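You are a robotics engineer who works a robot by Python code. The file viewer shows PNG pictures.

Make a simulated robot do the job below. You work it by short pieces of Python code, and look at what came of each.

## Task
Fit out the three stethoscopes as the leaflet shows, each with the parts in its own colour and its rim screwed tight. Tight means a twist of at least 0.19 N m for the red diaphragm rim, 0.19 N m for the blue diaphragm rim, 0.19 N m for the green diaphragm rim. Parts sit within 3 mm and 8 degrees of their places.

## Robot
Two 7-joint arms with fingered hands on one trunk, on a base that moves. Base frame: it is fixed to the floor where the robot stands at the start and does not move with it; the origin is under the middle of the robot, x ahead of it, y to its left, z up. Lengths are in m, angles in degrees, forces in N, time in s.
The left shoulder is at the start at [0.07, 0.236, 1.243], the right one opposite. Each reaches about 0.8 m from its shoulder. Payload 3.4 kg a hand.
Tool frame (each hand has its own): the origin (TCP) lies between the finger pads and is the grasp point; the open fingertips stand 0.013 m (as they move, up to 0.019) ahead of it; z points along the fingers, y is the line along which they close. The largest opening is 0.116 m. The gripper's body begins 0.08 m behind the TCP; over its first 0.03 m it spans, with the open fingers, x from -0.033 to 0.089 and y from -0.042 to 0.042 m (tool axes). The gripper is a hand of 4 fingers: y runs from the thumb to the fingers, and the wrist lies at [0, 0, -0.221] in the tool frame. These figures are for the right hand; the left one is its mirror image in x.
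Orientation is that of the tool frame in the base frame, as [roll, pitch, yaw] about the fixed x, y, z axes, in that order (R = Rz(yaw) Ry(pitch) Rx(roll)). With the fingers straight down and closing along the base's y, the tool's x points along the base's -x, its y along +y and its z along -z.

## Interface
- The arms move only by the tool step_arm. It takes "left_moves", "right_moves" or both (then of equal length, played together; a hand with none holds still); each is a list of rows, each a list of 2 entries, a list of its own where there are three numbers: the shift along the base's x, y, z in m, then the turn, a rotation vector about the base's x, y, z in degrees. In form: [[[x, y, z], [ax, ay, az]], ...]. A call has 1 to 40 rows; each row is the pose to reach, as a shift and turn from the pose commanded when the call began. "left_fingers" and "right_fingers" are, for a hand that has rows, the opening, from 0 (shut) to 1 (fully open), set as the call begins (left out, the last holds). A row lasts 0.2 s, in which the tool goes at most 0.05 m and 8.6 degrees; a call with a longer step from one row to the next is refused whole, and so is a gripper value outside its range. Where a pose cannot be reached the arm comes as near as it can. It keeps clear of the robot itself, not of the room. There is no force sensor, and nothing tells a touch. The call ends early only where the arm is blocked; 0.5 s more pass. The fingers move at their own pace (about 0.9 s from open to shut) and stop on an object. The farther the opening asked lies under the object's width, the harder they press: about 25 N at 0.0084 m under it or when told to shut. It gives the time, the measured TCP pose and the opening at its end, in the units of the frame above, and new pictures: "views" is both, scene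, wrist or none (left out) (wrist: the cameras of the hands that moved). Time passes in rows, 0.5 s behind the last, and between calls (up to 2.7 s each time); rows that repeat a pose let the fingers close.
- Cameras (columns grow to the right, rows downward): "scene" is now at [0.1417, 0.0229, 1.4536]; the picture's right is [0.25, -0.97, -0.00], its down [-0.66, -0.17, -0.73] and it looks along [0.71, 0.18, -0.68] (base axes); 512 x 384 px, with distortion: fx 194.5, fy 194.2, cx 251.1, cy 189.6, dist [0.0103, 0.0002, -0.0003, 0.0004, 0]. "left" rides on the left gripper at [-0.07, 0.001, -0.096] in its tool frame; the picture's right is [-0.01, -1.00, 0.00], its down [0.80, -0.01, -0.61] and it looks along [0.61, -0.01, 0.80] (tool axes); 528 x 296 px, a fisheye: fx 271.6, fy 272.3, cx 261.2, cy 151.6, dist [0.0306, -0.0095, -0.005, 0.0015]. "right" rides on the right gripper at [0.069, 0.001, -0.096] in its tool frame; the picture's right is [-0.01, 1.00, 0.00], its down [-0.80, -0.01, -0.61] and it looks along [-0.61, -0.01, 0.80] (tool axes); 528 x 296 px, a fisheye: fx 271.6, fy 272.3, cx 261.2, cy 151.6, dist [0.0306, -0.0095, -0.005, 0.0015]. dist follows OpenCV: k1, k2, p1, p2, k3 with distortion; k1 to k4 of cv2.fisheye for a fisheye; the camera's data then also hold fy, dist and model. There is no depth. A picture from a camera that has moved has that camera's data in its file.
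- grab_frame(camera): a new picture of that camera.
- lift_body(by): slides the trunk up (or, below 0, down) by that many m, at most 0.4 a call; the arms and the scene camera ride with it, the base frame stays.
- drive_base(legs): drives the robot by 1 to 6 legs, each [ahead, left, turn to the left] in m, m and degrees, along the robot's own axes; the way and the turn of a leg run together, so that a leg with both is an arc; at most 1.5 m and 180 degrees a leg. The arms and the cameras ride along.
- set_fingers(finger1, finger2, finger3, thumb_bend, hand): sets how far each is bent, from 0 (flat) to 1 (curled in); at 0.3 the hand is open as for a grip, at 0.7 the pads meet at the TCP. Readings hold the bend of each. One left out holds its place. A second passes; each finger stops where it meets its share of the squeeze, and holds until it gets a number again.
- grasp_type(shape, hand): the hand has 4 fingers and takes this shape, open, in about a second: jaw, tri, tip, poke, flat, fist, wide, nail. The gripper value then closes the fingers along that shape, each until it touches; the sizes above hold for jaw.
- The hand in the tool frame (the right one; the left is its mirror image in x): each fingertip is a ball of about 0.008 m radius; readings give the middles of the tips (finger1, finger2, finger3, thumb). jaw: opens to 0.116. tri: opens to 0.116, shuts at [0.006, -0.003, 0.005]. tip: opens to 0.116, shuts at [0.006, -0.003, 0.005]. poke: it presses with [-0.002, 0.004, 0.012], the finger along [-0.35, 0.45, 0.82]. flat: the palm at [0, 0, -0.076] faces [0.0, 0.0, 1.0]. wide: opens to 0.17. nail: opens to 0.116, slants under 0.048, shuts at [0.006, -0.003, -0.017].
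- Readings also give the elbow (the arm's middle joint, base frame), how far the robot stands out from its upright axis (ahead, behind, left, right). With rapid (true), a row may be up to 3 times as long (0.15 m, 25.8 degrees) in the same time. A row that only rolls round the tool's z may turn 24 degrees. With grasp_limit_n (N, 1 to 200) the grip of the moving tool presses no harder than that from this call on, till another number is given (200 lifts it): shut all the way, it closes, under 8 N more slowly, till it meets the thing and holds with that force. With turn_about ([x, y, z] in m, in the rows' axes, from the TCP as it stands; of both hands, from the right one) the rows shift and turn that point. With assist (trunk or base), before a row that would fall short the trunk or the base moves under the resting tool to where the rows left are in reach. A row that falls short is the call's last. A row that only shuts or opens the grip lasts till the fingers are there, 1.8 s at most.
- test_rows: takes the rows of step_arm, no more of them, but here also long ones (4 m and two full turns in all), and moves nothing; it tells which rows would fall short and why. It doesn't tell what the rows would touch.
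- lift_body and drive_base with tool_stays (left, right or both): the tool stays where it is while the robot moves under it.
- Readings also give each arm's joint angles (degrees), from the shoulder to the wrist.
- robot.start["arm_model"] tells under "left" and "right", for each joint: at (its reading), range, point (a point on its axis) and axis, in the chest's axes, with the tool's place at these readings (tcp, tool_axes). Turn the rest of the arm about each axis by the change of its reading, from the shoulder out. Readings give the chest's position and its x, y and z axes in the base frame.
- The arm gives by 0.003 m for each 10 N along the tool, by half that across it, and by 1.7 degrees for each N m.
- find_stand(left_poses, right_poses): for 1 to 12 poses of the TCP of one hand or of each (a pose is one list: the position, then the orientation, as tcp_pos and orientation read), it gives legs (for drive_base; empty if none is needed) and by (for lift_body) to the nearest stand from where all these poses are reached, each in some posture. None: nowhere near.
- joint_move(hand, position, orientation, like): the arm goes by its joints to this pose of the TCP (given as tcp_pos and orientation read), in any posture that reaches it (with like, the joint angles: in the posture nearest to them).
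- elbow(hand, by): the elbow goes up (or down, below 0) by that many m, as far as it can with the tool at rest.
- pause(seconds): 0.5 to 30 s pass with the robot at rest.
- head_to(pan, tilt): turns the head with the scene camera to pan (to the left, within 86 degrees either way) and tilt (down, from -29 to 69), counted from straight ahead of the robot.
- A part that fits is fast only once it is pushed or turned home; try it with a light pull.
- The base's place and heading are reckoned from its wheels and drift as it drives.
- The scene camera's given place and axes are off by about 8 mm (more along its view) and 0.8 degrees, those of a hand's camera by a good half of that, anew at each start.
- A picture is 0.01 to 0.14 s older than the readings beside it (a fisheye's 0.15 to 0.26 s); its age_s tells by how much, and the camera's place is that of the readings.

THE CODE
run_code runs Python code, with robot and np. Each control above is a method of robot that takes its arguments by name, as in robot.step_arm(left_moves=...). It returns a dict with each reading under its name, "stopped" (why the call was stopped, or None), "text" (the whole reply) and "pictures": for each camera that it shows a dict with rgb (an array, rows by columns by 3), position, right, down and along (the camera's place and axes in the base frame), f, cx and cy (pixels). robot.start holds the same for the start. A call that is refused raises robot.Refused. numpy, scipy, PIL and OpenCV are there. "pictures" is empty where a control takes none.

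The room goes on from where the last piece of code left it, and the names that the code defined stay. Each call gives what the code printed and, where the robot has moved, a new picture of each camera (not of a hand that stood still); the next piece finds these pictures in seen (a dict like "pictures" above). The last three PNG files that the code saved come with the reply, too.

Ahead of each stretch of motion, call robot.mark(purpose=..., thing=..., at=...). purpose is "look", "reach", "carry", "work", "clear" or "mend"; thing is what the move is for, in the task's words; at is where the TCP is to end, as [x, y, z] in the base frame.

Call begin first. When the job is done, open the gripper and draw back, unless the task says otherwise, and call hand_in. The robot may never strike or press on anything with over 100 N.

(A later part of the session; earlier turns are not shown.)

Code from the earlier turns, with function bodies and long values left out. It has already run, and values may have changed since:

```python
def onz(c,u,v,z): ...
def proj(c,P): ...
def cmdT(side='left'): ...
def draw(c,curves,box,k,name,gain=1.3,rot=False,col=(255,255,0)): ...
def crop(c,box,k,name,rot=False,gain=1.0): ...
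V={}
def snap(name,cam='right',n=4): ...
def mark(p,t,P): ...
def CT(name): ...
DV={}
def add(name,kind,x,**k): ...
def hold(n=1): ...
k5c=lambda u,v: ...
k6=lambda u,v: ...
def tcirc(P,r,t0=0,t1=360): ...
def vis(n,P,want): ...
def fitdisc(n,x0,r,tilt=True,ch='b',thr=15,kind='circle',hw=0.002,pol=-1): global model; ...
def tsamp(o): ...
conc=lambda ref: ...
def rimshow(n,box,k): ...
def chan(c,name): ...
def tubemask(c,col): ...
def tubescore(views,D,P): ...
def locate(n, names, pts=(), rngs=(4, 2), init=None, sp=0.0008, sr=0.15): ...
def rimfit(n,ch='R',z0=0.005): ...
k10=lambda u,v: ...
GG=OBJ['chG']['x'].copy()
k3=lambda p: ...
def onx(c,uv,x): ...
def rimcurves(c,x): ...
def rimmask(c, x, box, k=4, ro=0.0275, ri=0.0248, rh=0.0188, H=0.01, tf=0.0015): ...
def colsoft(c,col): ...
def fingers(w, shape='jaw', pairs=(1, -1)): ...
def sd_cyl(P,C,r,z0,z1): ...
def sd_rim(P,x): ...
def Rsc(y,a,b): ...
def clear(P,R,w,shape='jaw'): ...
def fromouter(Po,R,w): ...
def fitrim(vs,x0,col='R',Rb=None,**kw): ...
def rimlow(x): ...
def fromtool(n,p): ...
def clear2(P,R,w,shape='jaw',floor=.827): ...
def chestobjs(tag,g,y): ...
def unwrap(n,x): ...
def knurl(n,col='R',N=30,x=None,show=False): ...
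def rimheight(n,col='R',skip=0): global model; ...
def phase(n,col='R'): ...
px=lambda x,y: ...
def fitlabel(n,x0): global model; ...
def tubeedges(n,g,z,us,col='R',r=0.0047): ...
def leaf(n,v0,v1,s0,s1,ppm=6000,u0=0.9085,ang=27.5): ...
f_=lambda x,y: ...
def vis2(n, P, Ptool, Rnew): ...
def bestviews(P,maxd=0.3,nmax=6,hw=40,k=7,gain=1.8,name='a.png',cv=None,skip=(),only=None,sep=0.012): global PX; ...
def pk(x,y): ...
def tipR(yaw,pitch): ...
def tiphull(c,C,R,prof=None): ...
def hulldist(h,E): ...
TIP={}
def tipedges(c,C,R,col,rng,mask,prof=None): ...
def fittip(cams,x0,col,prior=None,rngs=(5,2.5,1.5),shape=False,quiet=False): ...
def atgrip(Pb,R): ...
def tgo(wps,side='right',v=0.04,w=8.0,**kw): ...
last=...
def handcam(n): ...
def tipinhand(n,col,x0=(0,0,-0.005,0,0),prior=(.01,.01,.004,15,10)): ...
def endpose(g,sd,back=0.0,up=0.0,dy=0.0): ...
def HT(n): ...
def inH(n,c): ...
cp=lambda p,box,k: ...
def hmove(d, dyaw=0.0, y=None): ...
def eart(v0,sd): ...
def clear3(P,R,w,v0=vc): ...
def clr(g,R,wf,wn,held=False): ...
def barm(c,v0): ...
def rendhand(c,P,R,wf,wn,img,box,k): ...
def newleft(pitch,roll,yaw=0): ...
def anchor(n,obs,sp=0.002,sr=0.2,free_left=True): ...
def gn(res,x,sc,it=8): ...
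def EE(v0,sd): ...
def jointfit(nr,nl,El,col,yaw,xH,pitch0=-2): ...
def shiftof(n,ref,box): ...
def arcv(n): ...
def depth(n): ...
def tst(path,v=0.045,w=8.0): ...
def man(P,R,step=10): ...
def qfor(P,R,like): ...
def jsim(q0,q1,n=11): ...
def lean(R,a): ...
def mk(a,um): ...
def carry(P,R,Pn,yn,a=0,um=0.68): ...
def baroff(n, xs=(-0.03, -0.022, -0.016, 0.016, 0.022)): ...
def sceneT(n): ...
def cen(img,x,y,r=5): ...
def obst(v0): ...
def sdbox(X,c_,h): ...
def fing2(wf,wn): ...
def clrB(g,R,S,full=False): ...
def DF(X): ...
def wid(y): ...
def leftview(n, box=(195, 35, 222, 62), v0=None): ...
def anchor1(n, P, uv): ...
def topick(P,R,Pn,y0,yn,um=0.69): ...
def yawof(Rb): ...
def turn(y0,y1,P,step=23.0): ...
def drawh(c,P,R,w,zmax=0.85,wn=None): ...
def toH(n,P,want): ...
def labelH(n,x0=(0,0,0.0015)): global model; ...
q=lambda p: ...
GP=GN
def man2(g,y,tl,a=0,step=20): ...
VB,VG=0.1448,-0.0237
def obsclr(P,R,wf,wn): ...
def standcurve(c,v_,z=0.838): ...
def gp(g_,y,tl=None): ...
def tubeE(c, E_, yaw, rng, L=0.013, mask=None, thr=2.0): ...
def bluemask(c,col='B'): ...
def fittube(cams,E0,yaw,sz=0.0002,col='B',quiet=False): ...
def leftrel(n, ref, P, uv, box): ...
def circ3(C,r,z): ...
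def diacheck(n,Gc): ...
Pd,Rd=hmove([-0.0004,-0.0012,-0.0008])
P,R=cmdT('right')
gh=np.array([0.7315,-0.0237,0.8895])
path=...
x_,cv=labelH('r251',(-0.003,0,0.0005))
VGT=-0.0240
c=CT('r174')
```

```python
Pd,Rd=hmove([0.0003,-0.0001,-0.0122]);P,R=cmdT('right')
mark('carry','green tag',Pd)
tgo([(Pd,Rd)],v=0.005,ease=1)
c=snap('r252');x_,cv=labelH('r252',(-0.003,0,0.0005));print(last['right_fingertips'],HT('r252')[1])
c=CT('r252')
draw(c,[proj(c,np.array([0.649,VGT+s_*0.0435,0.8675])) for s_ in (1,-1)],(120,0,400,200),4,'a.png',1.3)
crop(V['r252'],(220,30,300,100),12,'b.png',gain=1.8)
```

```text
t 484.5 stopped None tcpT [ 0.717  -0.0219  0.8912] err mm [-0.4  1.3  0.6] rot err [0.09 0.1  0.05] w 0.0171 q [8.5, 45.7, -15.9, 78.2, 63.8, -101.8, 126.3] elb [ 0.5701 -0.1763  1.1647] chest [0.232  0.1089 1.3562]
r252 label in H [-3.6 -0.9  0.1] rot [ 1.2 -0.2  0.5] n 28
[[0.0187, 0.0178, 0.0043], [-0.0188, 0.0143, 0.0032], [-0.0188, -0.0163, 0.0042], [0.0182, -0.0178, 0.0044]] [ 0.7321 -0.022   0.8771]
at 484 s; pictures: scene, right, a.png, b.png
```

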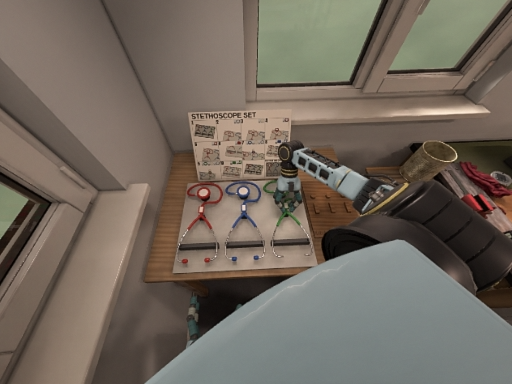

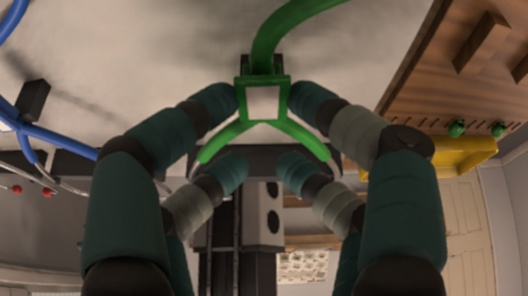

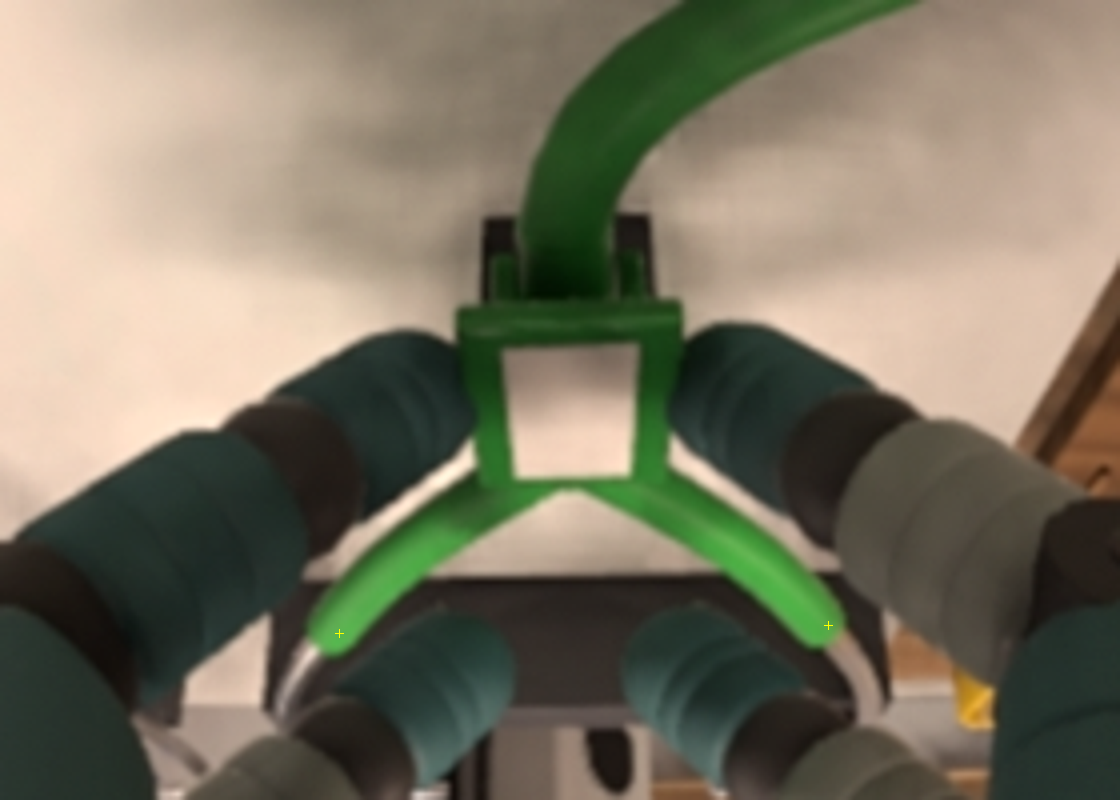

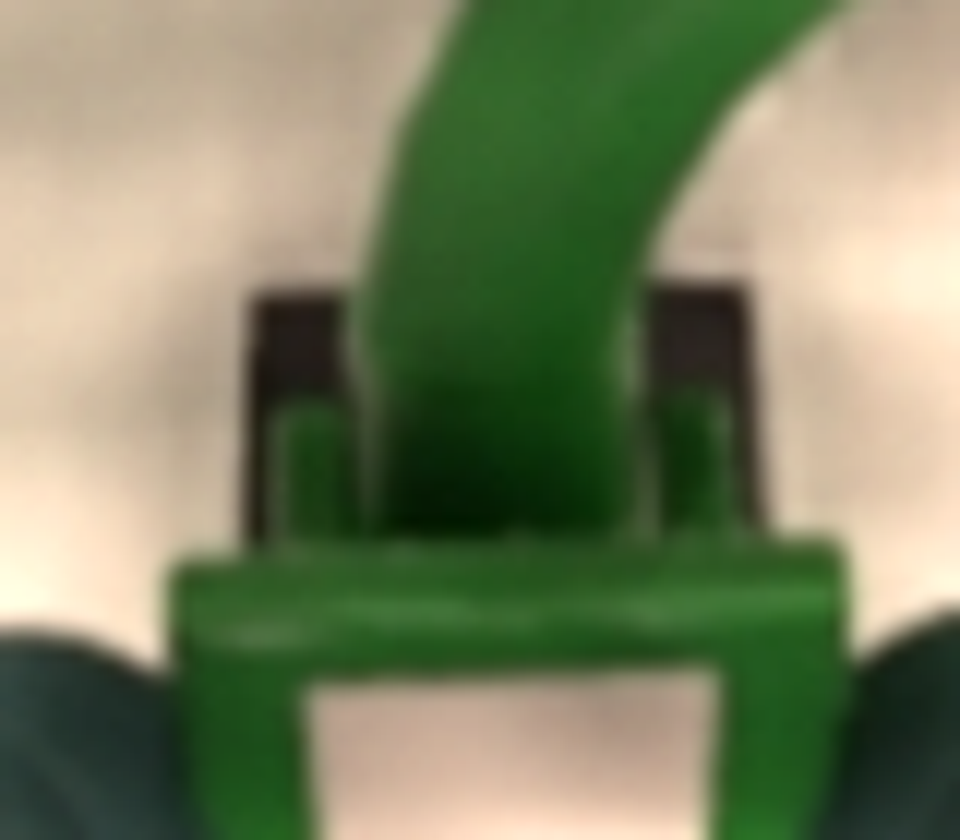

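```python
Pd,Rd=hmove([-0.0005,0.0,-0.0064]);P,R=cmdT('right')
mark('work','green tag',Pd)
tgo([(P,R),(Pd,Rd)],v=0.0025,f=0.010/0.116,grasp_limit_n=14)
c=snap('r253');x_,cv=labelH('r253',(-0.003,0,0.0005));print(last['right_fingertips'],HT('r253')[1],HT('r176')[1])
crop(V['r253'],(120,0,400,200),4,'a.png',gain=1.3);crop(V['r176'],(120,0,400,200),4,'b.png',gain=1.3)
```

```text
t 486.1 stopped None tcpT [ 0.7156 -0.0217  0.8856] err mm [-1.3  1.5  1.4] rot err [-0.09  0.    0.05] w 0.0166 q [8.8, 45.2, -16.3, 77.4, 63.3, -101.3, 125.9] elb [ 0.5697 -0.176   1.1597] chest [0.2303 0.109  1.3547]
r253 label in H [-3.6 -0.7  1.5] rot [0.9 0.2 0.1] n 28
[[0.0189, 0.0173, 0.0039], [-0.0191, 0.0061, -0.0005], [-0.0191, -0.0058, -0.0001], [0.0186, -0.0164, 0.0039]] [ 0.7321 -0.0224  0.8724] [0.7289 0.1446 0.8743]
at 486 s; pictures: scene, right, a.png, b.png
```

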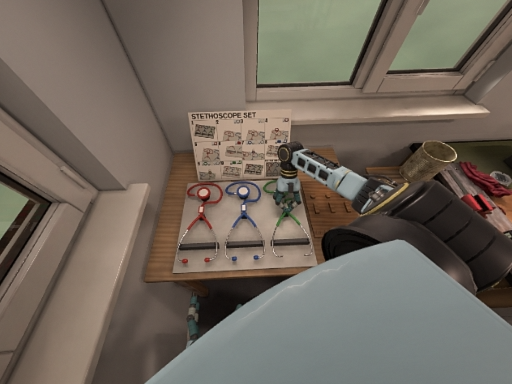

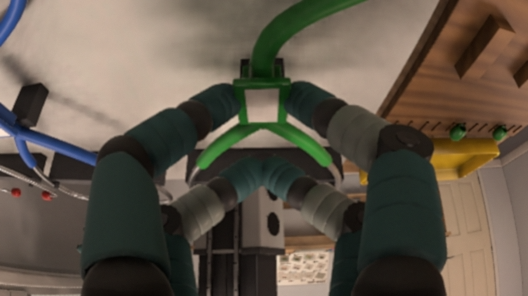

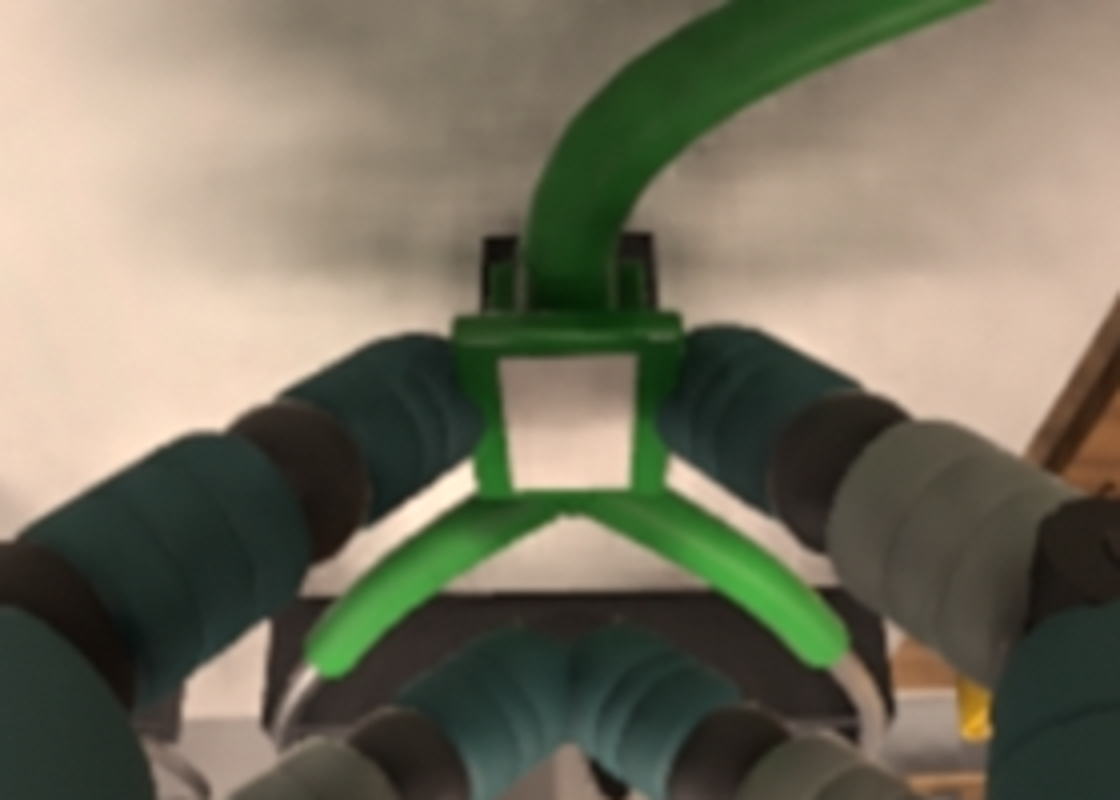

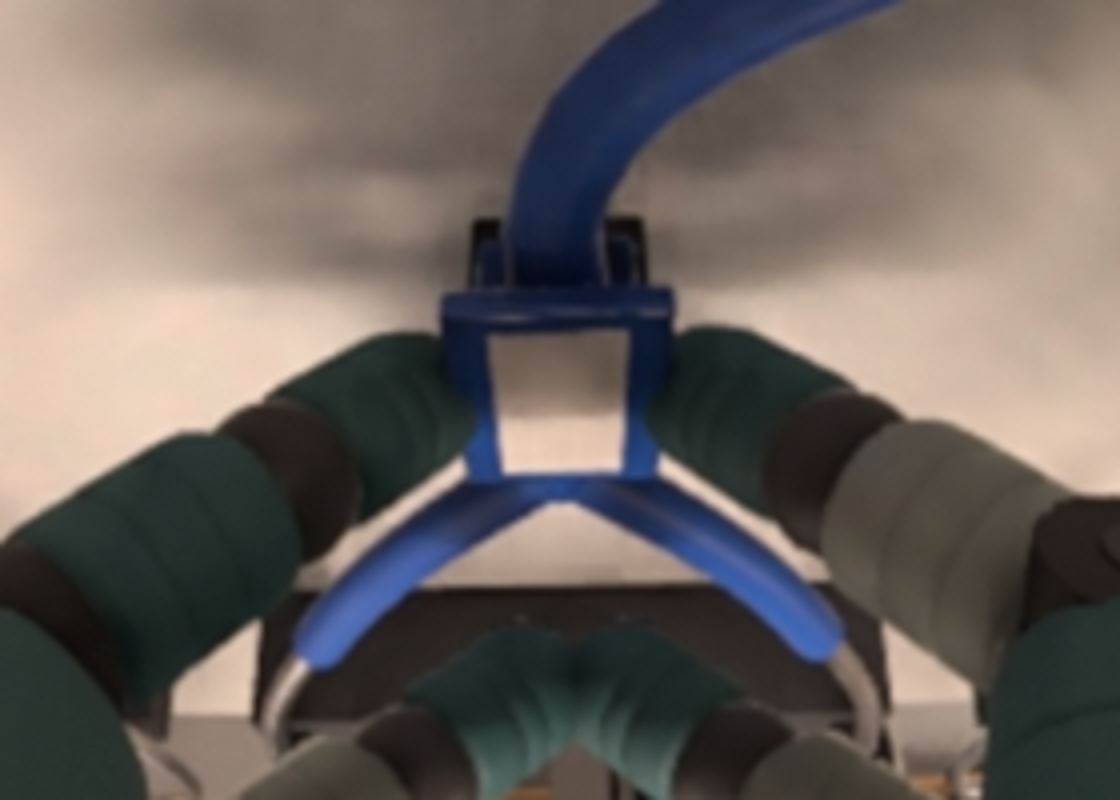

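```python
Pd,Rd=hmove([0,0,0.0072]);P,R=cmdT('right')
mark('work','green tag',Pd)
tgo([(P,R),(Pd,Rd)],v=0.003,f=0.016/0.116,grasp_limit_n=2.5)
c=snap('r254');x_,cv=labelH('r254',(-0.003,0,-0.003));print(last['right_fingertips'],HT('r254')[1])
crop(V['r254'],(120,0,400,200),4,'a.png',gain=1.3)
```

```text
t 487.5 stopped None tcpT [ 0.7174 -0.0217  0.8914] err mm [ 0.5  1.5 -0. ] rot err [0.09 0.1  0.05] w 0.0176 q [8.3, 45.7, -15.8, 78.6, 63.9, -101.9, 126.5] elb [ 0.566  -0.1798  1.1654] chest [0.2308 0.1075 1.3543]
r254 label in H [-3.2 -1.2 -2.9] rot [-0.6 -0.2  0.3] n 28
[[0.0188, 0.018, 0.0051], [-0.0195, 0.0069, 0.0005], [-0.0195, -0.0071, 0.0018], [0.0187, -0.016, 0.004]] [ 0.7308 -0.0214  0.8769]
at 487 s; pictures: scene, right, a.png
```

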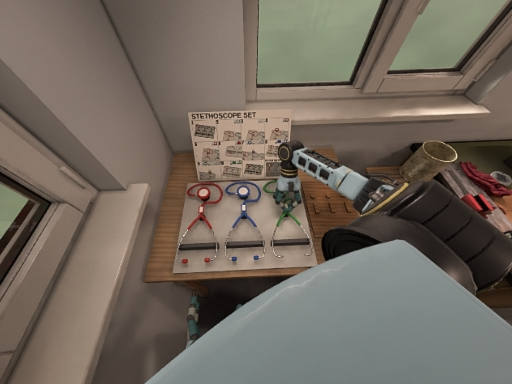

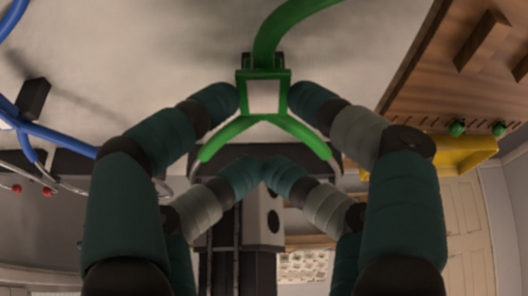

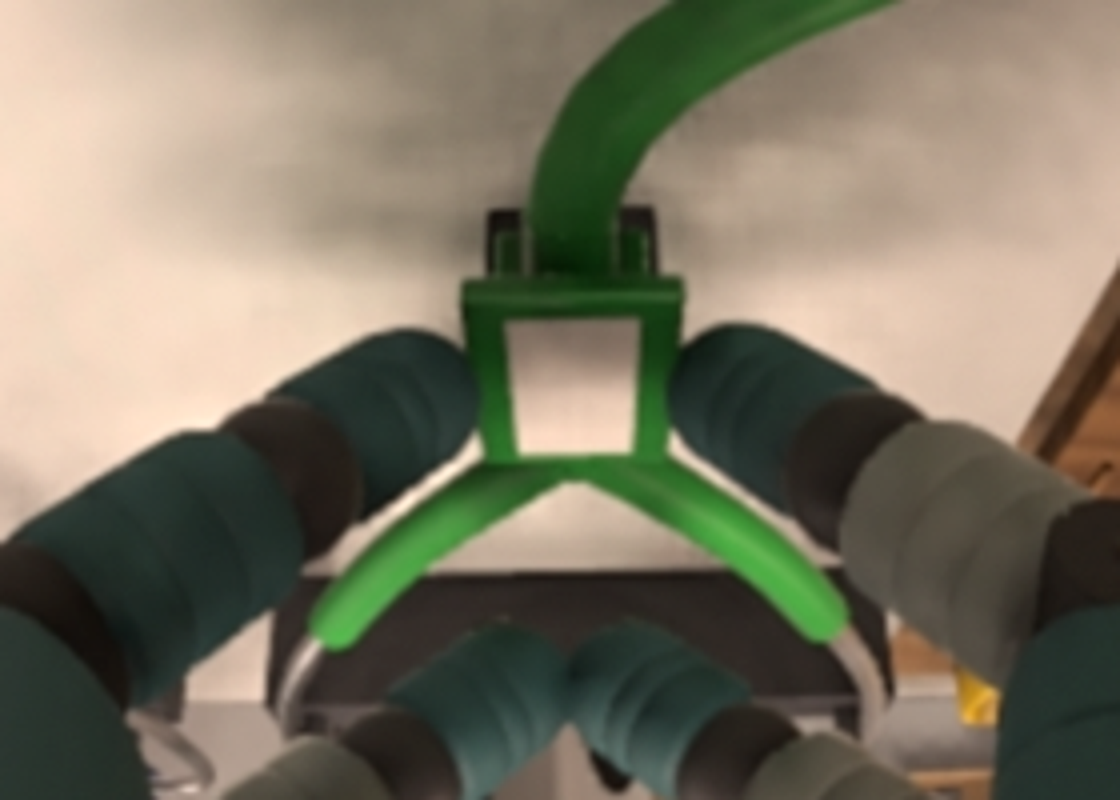

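```python
P,R0_=cmdT('right')
mark('clear','green tag',P+[0,-0.003,0.022])
tgo([(P,R0_),(P+[0,0,0.003],R0_),(P+[0,-0.003,0.022],R0_,0.02)],f=0.026/0.116,grasp_limit_n=10,quiet=True)
c=snap('r255')
TL=-27;xb=TIP['G2'];gh=np.array([xb[0],xb[1],0.857])
path=[gp([0.715,-0.065,0.908],0),gp([0.675,-0.16,0.903],0),gp(gh+[0.012,0.035,0.028],0),gp(gh+[0.001,0.005,0.008],0),gp(gh,0)]
print(tst(path))
mark('reach','green ear tip',path[-1][0])
tgo(path,v=0.045,ease=1)
c=snap('r256');x=fittip([CT('r256')],xb[:5],'G',prior=[.01,.01,.0003,10,1])
RH,pH=HT('r256');print('pads',pH,'tip in H',np.round(RH.T@(x[:3]-pH)*1e3,1),'hand yaw',np.degrees(np.arctan2(RH[1,0],RH[0,0])))
xh=fittip([handcam('r256')],[0,0,-0.023,0,1],'G',prior=[.01,.01,.01,10,1])
draw(CT('r256'),[tiphull(CT('r256'),x[:3],tipR(*x[3:5]))],(170,10,360,170),5,'a.png',1.4)
crop(V['r255'],(150,0,380,190),4,'b.png',gain=1.3)
```

```text
(8, 'every row is in reach')
t 490.9 stopped None tcpT [ 0.6168 -0.2741  0.8712] err mm [-0.  -0.4  1.1] rot err [0.18 0.3  0.01] w 0.0273 q [-48.8, 53.6, 24.3, 83.5, 71.9, -86.2, 99.0] elb [ 0.4605 -0.2943  1.2341] chest [0.2313 0.1079 1.3528]
tip [ 632.5 -273.7  833.2] [-0.47  0.09  1.    1.  ] [48] med 0.12
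pads [ 0.6325 -0.2734  0.8566] tip in H [  0.1  -0.4 -23.5] hand yaw 0.019364147140732636
tip [ -0.5  -0.4 -24. ] [-0.56  0.98  1.    1.  ] [48] med 0.1
at 491 s; pictures: scene, right, a.png, b.png
```

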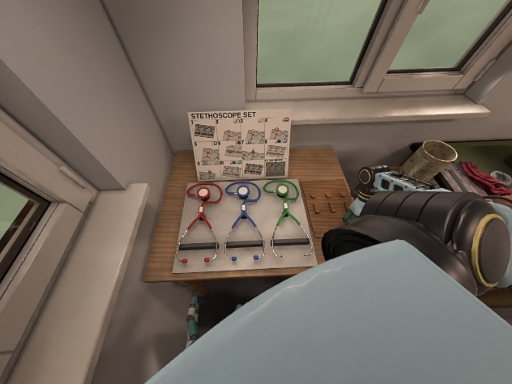

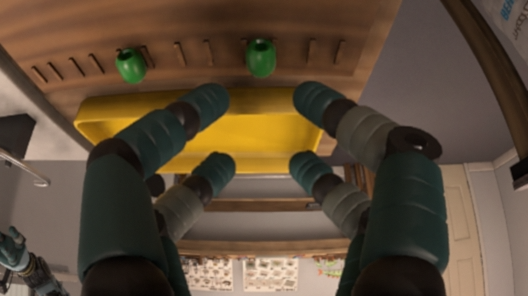

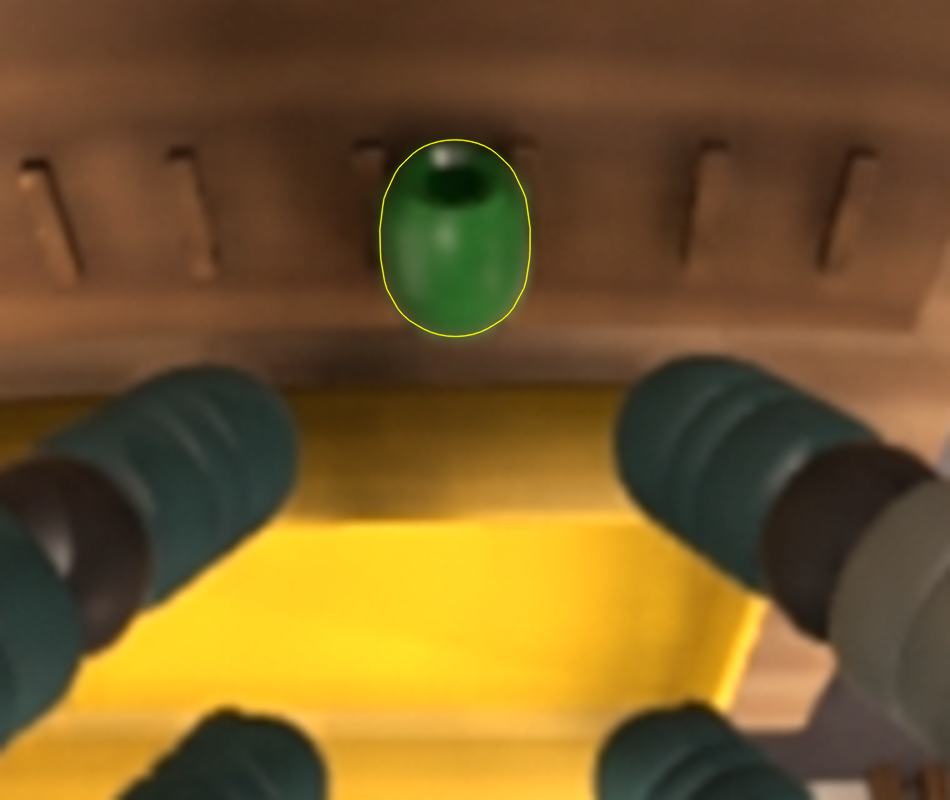

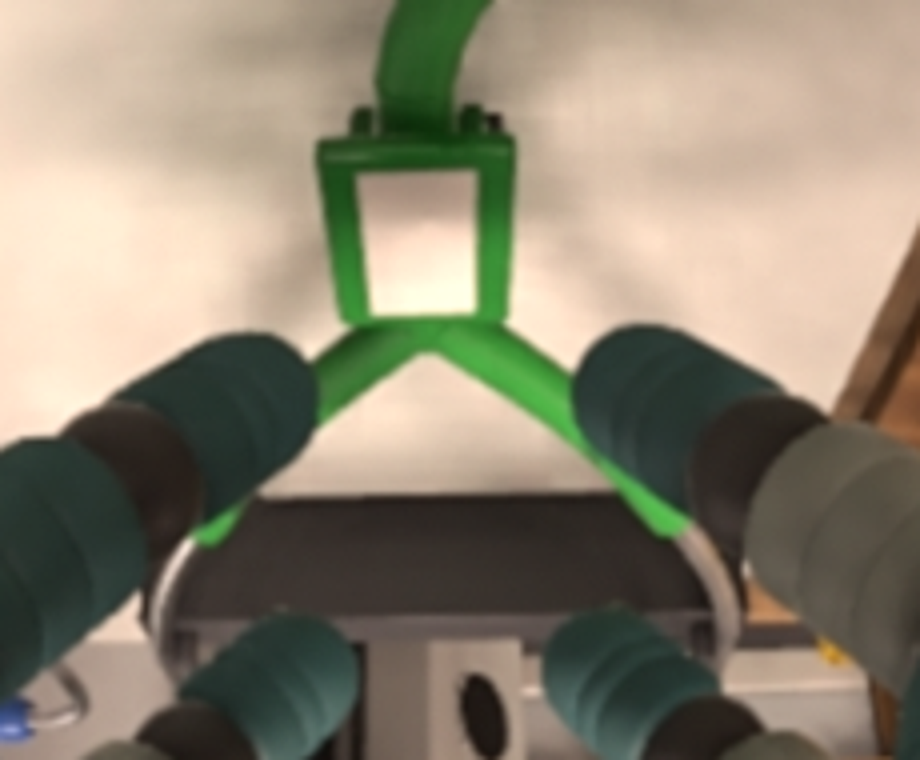

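```python
Pd,Rd=hmove([-0.0005,-0.0004,-0.0198]);P,_=cmdT('right')
mark('reach','green ear tip',Pd)
tgo([(P+(Pd-P)*0.35,Rd),(P+(Pd-P)*0.72,Rd),(Pd,Rd)],v=0.012,f=0.0170/0.116,ease=1)
c=snap('r257');x1=fittip([CT('r257')],x[:5],'G',prior=[.01,.01,.0003,10,1])
RH,pH=HT('r257');print('pads',pH,'tip in H',np.round(RH.T@(x1[:3]-pH)*1e3,1),last['right_fingertips'])
xh=fittip([handcam('r257')],[0,0,-0.004,0,1],'G',prior=[.01,.01,.01,10,1])
draw(CT('r257'),[tiphull(CT('r257'),x1[:3],tipR(*x1[3:5]))],(190,30,340,160),6,'a.png',1.5)
```

```text
t 492.2 stopped None tcpT [ 0.6155 -0.2745  0.8509] err mm [-0.9 -0.5  0.6] rot err [-0.   0.1  0.1] w 0.015 q [-44.3, 53.1, 19.4, 79.5, 70.7, -84.2, 97.9] elb [ 0.4662 -0.286   1.2233] chest [0.2309 0.1079 1.3528]
tip [ 630.2 -271.5  833.2] [-1.42  0.21  1.    1.  ] [35] med 0.24
pads [ 0.6305 -0.2728  0.8374] tip in H [-0.3  1.3 -4.1] [[0.0193, 0.0157, 0.0052], [-0.0186, 0.014, 0.0037], [-0.0193, -0.0139, 0.0039], [0.0192, -0.0155, 0.0054]]
tip [-0.3  1.3 -4.1] [-1.9   0.95  1.    1.  ] [35] med 0.26
at 492 s; pictures: scene, right, a.png
```

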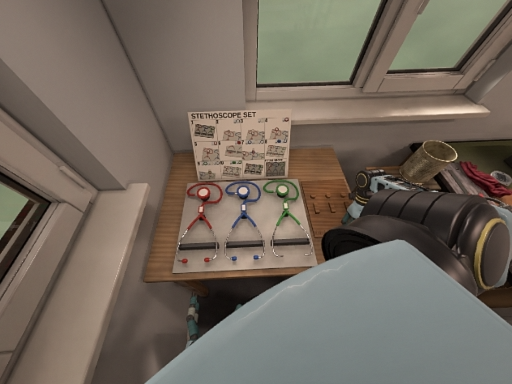

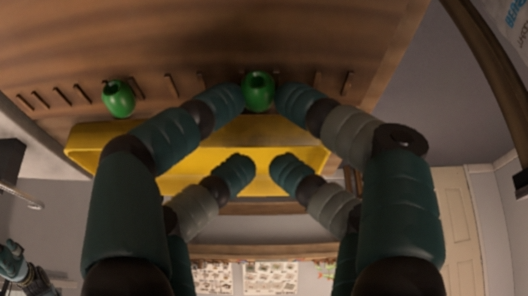

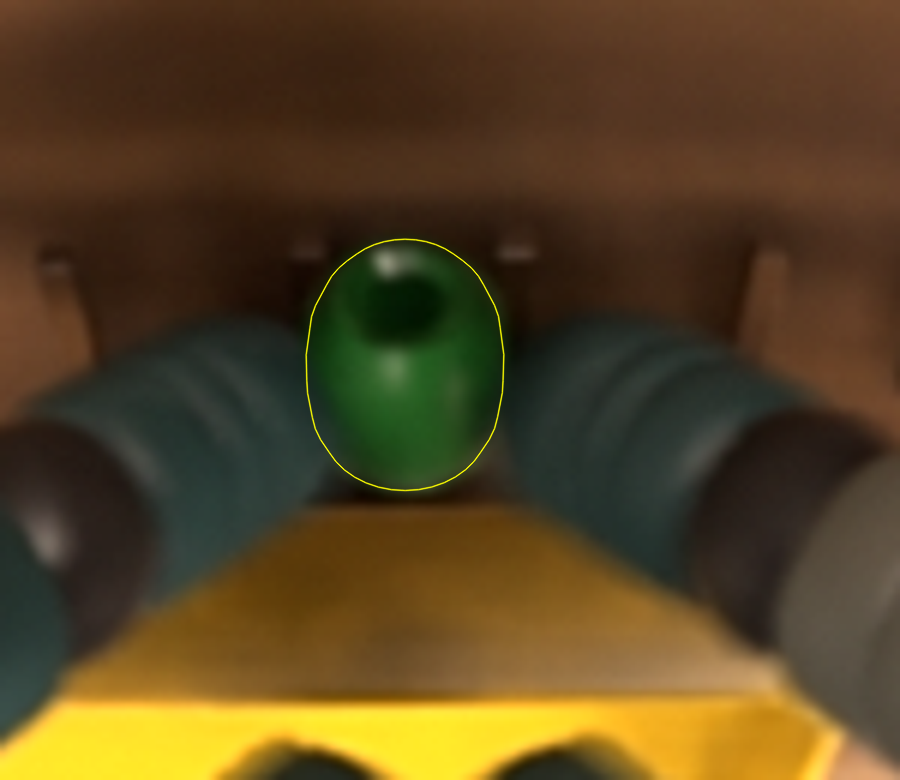

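```python
c=snap('r258');x1=fittip([CT('r258')],x1[:5],'G',prior=[.01,.01,.0003,10,1])
RH,pH=HT('r258');print('pads',pH,'tip in H',np.round(RH.T@(x1[:3]-pH)*1e3,1))
xh=fittip([handcam('r258')],[0,0,-0.004,0,1],'G',prior=[.01,.01,.01,10,1])
draw(CT('r258'),[tiphull(CT('r258'),x1[:3],tipR(*x1[3:5]))],(190,30,340,190),6,'a.png',1.5)
```

```text
tip [ 631.  -272.9  833.3] [-0.6   0.57  1.    1.  ] [47] med 0.32
pads [ 0.6306 -0.2728  0.8374] tip in H [ 0.5 -0.1 -4.1]
tip [ 0.8 -0.1 -3.8] [-0.53  1.13  1.    1.  ] [47] med 0.29
at 492 s; pictures: a.png
```

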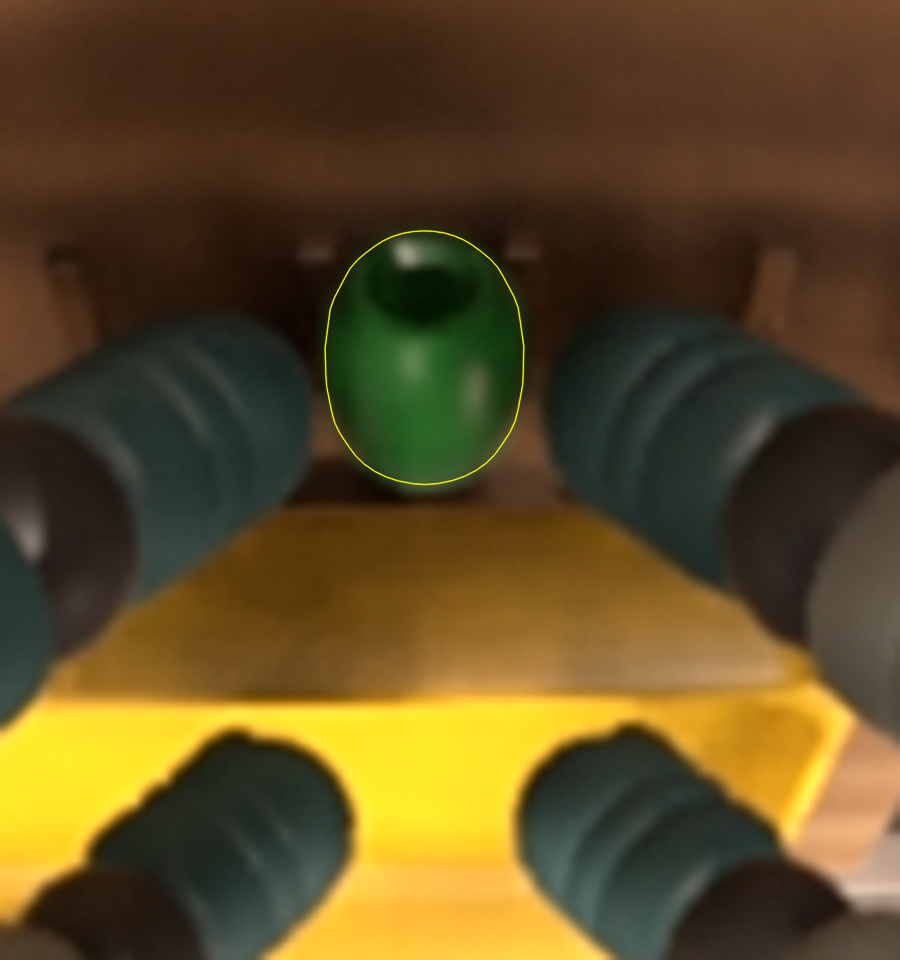

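```python
Pd,Rd=hmove([0.0001,0,-0.0004])
mark('reach','green ear tip',Pd)
tgo([(Pd,Rd)]*4,f=0.007/0.116,grasp_limit_n=1)
c=snap('r259',n=2);x1=fittip([CT('r259')],x1[:5],'G',prior=[.01,.01,.0003,10,1])
RH,pH=HT('r259');print('pads',pH,'tip in H',np.round(RH.T@(x1[:3]-pH)*1e3,1),last['right_fingertips'])
xh=fittip([handcam('r259')],[0,0,-0.004,0,1],'G',prior=[.01,.01,.01,10,1])
draw(CT('r259'),[tiphull(CT('r259'),x1[:3],tipR(*x1[3:5]))],(190,30,340,160),6,'a.png',1.5)
```

```text
t 493.4 stopped None tcpT [ 0.6154 -0.2742  0.8506] err mm [-1.  -0.2  0.7] rot err [-0.   0.2  0.1] w 0.0139 q [-44.3, 53.1, 19.4, 79.5, 70.7, -84.2, 97.8] elb [ 0.4662 -0.286   1.2233] chest [0.231  0.1082 1.3528]
tip [ 631.4 -273.1  833.4] [-1.94  0.82  1.    1.  ] [41] med 0.25
pads [ 0.6304 -0.2729  0.8367] tip in H [ 1.  -0.2 -3.4] [[0.0188, 0.0136, 0.0036], [-0.0186, 0.014, 0.0037], [-0.0192, -0.0129, 0.0044], [0.0175, -0.0136, 0.0048]]
tip [ 1.2 -0.2 -3.2] [-2.11  1.09  1.    1.  ] [41] med 0.22
at 493 s; pictures: scene, a.png
```

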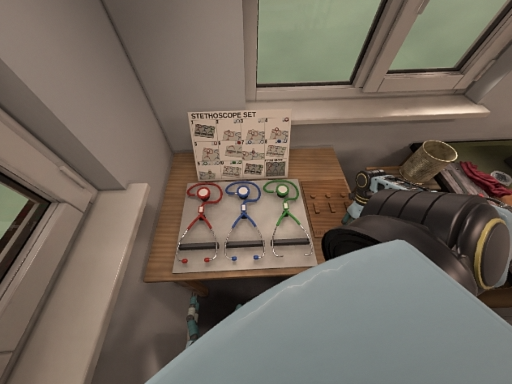

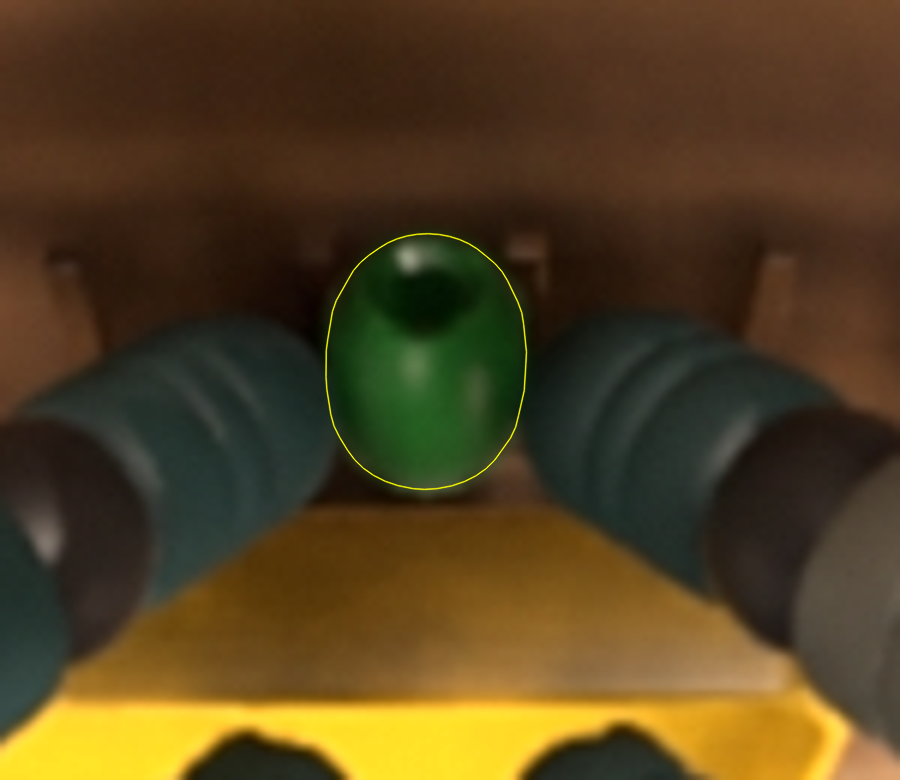

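```python
c=snap('r260',n=2);crop(c,(190,30,340,160),6,'b.png',gain=1.5)
P,R=cmdT('right');g=P+R@GP;print(g)
gs=np.array([0.727,-0.2255,0.8487]);R1_=Rsc(1,0,TL);Ps=atgrip(gs,R1_)
mark('carry','green ear tip',Ps)
path=[(P,R),(P+[0,0,0.007],R),(P+[0.002,0,0.015],R),(P+[0.012,0.005,0.022],R),gp([0.665,-0.257,0.861],0),gp([0.693,-0.242,0.861],0.5),gp([0.715,-0.231,0.860],1),(Ps+[-0.002,-0.001,0.007],R1_),(Ps+[0,0,0.002],R1_),(Ps,R1_)]
tgo(path,v=0.045)
c=snap('r261',n=2);RH,pH=HT('r261')
x1=fittip([CT('r261')],[gs[0],gs[1],0.846,-1,0],'G',prior=[.01,.01,.0003,10,3])
print('pads',pH,'tip in H',np.round(RH.T@(x1[:3]-pH)*1e3,1),last['right_fingertips'])
xh=fittip([handcam('r261')],[0,0,-0.004,0,1],'G',prior=[.01,.01,.01,10,1])
draw(CT('r261'),[tiphull(CT('r261'),x1[:3],tipR(*x1[3:5])),standcurve(CT('r261'),-0.2253,0.839)],(190,0,340,170),5,'a.png',1.5)
```

```text
[ 0.6311 -0.2746  0.8368]
t 495.6 stopped None tcpT [ 0.7126 -0.2251  0.8616] err mm [ 0.3  0.2 -0.2] rot err [ 0.17  0.2  -0.29] w 0.0135 q [-11.7, 56.9, -0.6, 64.0, 68.7, -91.6, 98.1] elb [ 0.5444 -0.2437  1.199 ] chest [0.2317 0.1082 1.3524]
tip [ 725.8 -224.   846. ] [1.13 1.88 1.   1.  ] [42] med 0.37
pads [ 0.7259 -0.2238  0.8503] tip in H [-0.2 -0.3 -4.3] [[0.0188, 0.0136, 0.0036], [-0.019, 0.0136, 0.0048], [-0.0192, -0.0129, 0.0044], [0.0175, -0.0136, 0.0048]]
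tip [ 0.3 -0.3 -3.9] [-0.03  1.15  1.    1.  ] [41] med 0.37
at 496 s; pictures: scene, right, b.png, a.png
```

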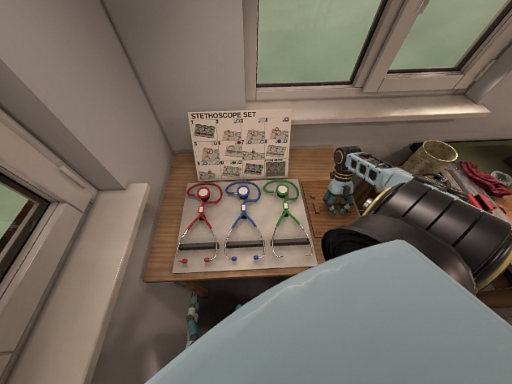

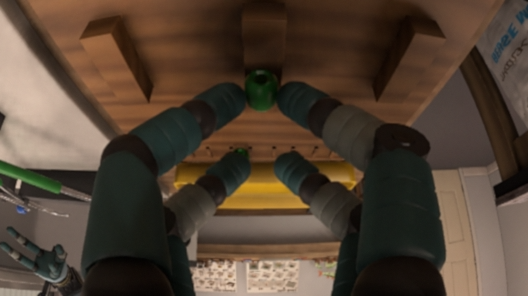

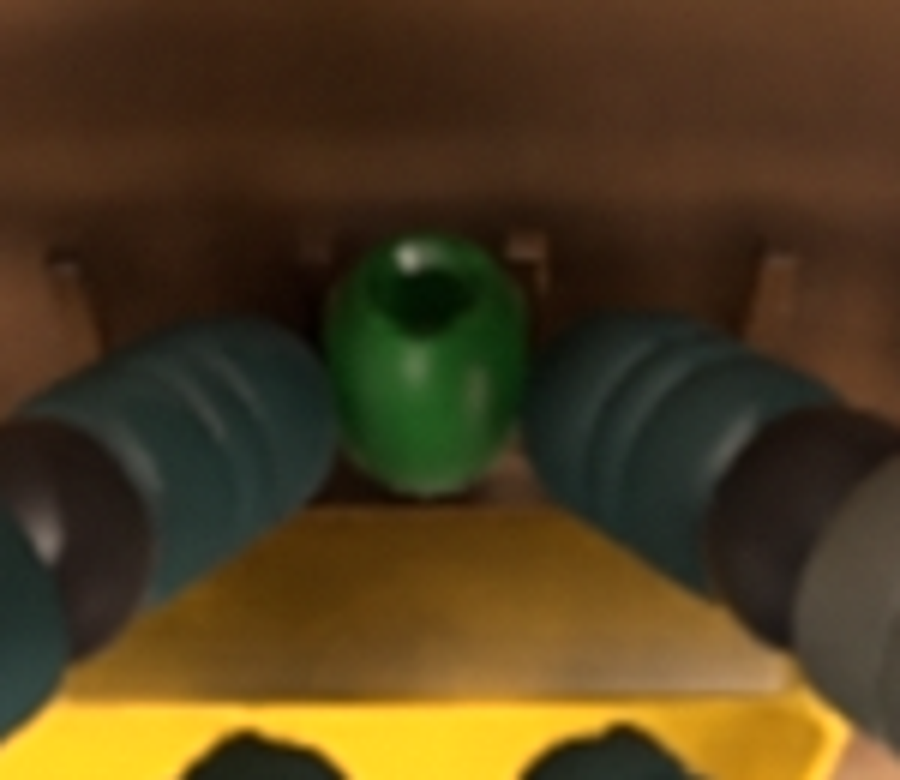

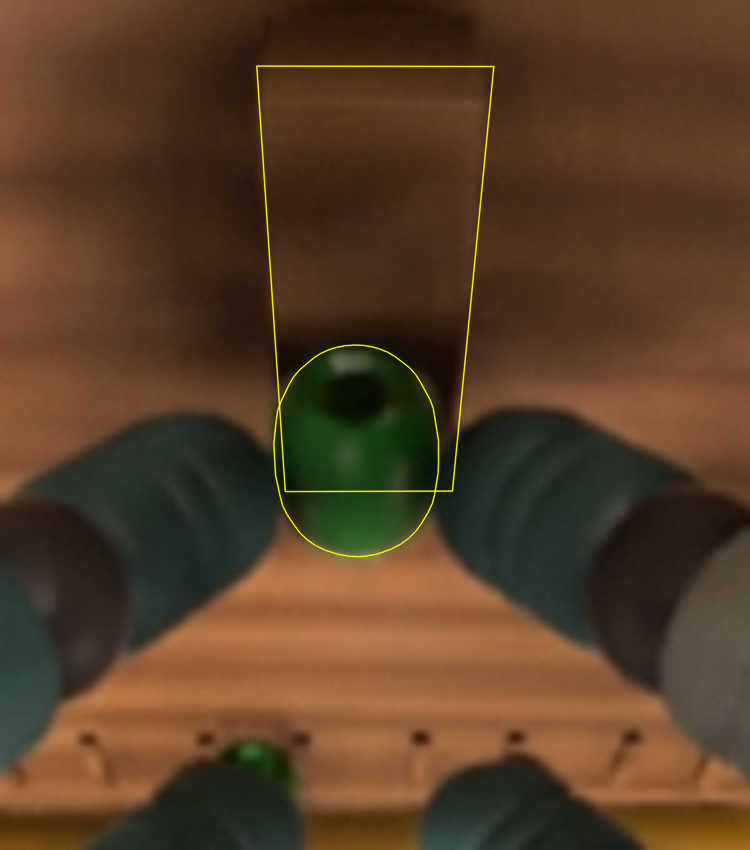

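```python
P,R=cmdT('right');g=P+R@GP
TL=-14;g2=g+[-0.0024,-0.0003,-0.0034];P2,R2=gp(g2,1)
mark('reach','green ear tip',P2)
tgo([(P+[0,0,-0.001],R),gp(g+[-0.001,0,-0.002],1,-20.5),(P2,R2)],f=0.0165/0.116,grasp_limit_n=6,ease=1)
c=snap('r262');RH,pH=HT('r262')
x1=fittip([CT('r262')],[0.7265,-0.224,0.846,1,0],'G',prior=[.01,.01,.0003,10,3])
print('pads',pH,'tip in H',np.round(RH.T@(x1[:3]-pH)*1e3,1),last['right_fingertips'])
xh=fittip([handcam('r262')],[0.003,0,0,0,1],'G',prior=[.01,.01,.01,10,1])
draw(CT('r262'),[tiphull(CT('r262'),x1[:3],tipR(*x1[3:5])),standcurve(CT('r262'),-0.2253,0.839)],(190,0,340,170),5,'a.png',1.5)
```

```text
t 496.9 stopped None tcpT [ 0.7075 -0.2257  0.8553] err mm [ 0.1 -0.1  0.6] rot err [ 0.19  0.1  -0.15] w 0.0158 q [-33.9, 57.4, 12.7, 80.9, 68.8, -76.3, 104.6] elb [ 0.5022 -0.2767  1.2175] chest [0.2319 0.1082 1.3527]
tip [ 729.5 -223.8  846. ] [-0.17  0.85  1.    1.  ] [47] med 0.24
pads [ 0.7258 -0.2247  0.8448] tip in H [3.8 0.9 1.2] [[0.0192, 0.0164, 0.0044], [-0.0188, 0.0166, 0.0048], [-0.0195, -0.0167, 0.005], [0.0175, -0.0163, 0.0037]]
tip [3.7 0.9 1.2] [-1.28  1.07  1.    1.  ] [47] med 0.21
at 497 s; pictures: scene, right, a.png
```

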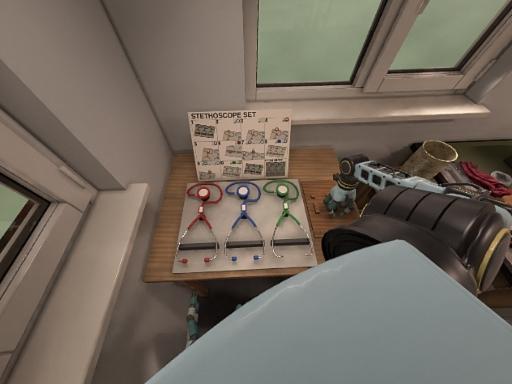

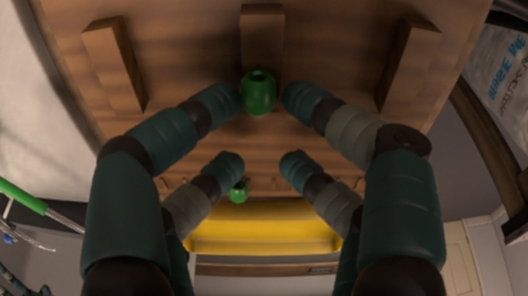

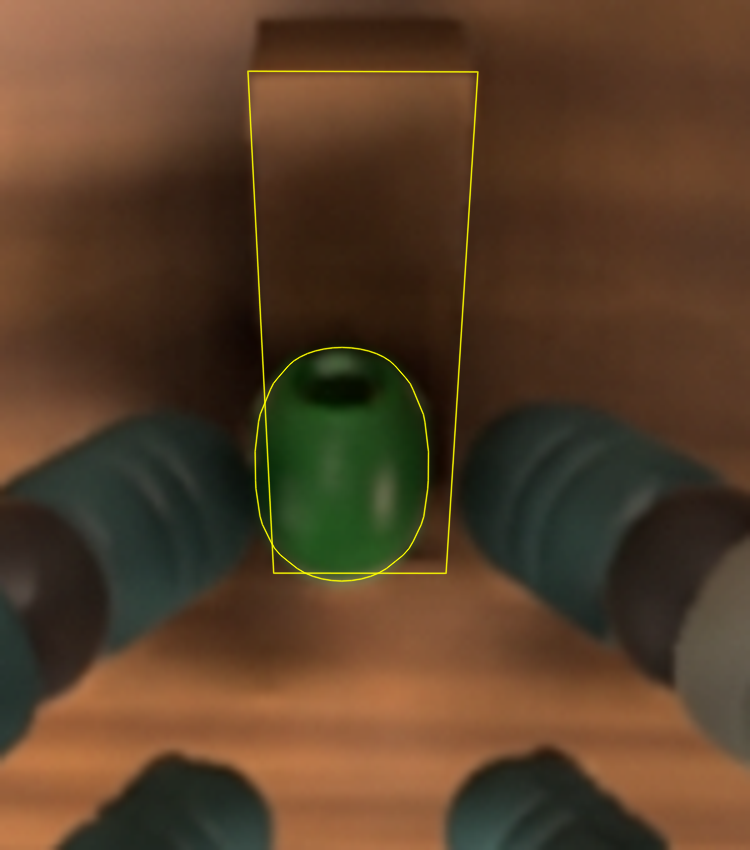

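```python
mark('reach','green ear tip',cmdT('right')[0])
tgo(hold(1),f=0.009/0.116,grasp_limit_n=4)
c=snap('r263');xh=fittip([handcam('r263')],[0.003,0,0,-1,0],'G',prior=[.01,.01,.01,10,3]);print(last['right_fingertips'])
draw(handcam('r263'),[tiphull(handcam('r263'),xh[:3],tipR(*xh[3:5]))],(190,40,340,170),6,'a.png',1.8)
P,R=cmdT('right');g=P+R@GP
gh=np.array([0.5358,VG+0.0370-0.0215,0.882])
path=[(P+[0,0,0.008],R),gp(g+[-0.003,0.003,0.025],4),gp([0.705,-0.195,0.897],18),gp([0.645,-0.115,0.910],48),gp([0.575,-0.045,0.908],77),gp(gh+[0.007,-0.005,0.017],87),gp(gh,90)]
print(tst(path,v=0.04))
snap('l66','left',n=8);crop(V['l66'],(380,35,480,75),10,'b.png',gain=1.5)
```

```text
t 497.9 stopped None tcpT [ 0.7071 -0.2258  0.8554] err mm [-0.3 -0.2  0.7] rot err [ 0.19  0.1  -0.15] w 0.0116 q [-33.9, 57.4, 12.7, 80.9, 68.8, -76.4, 104.6] elb [ 0.5022 -0.2767  1.2175] chest [0.2313 0.108  1.3527]
tip [4.7 0.2 2.7] [0.22 0.42 1.   1.  ] [37] med 0.28
[[0.019, 0.0129, 0.0039], [-0.0186, 0.0086, 0.002], [-0.0185, -0.0078, 0.0024], [0.0181, -0.0127, 0.0042]]
(15, 'every row is in reach')
at 498 s; pictures: scene, right, a.png, b.png
```

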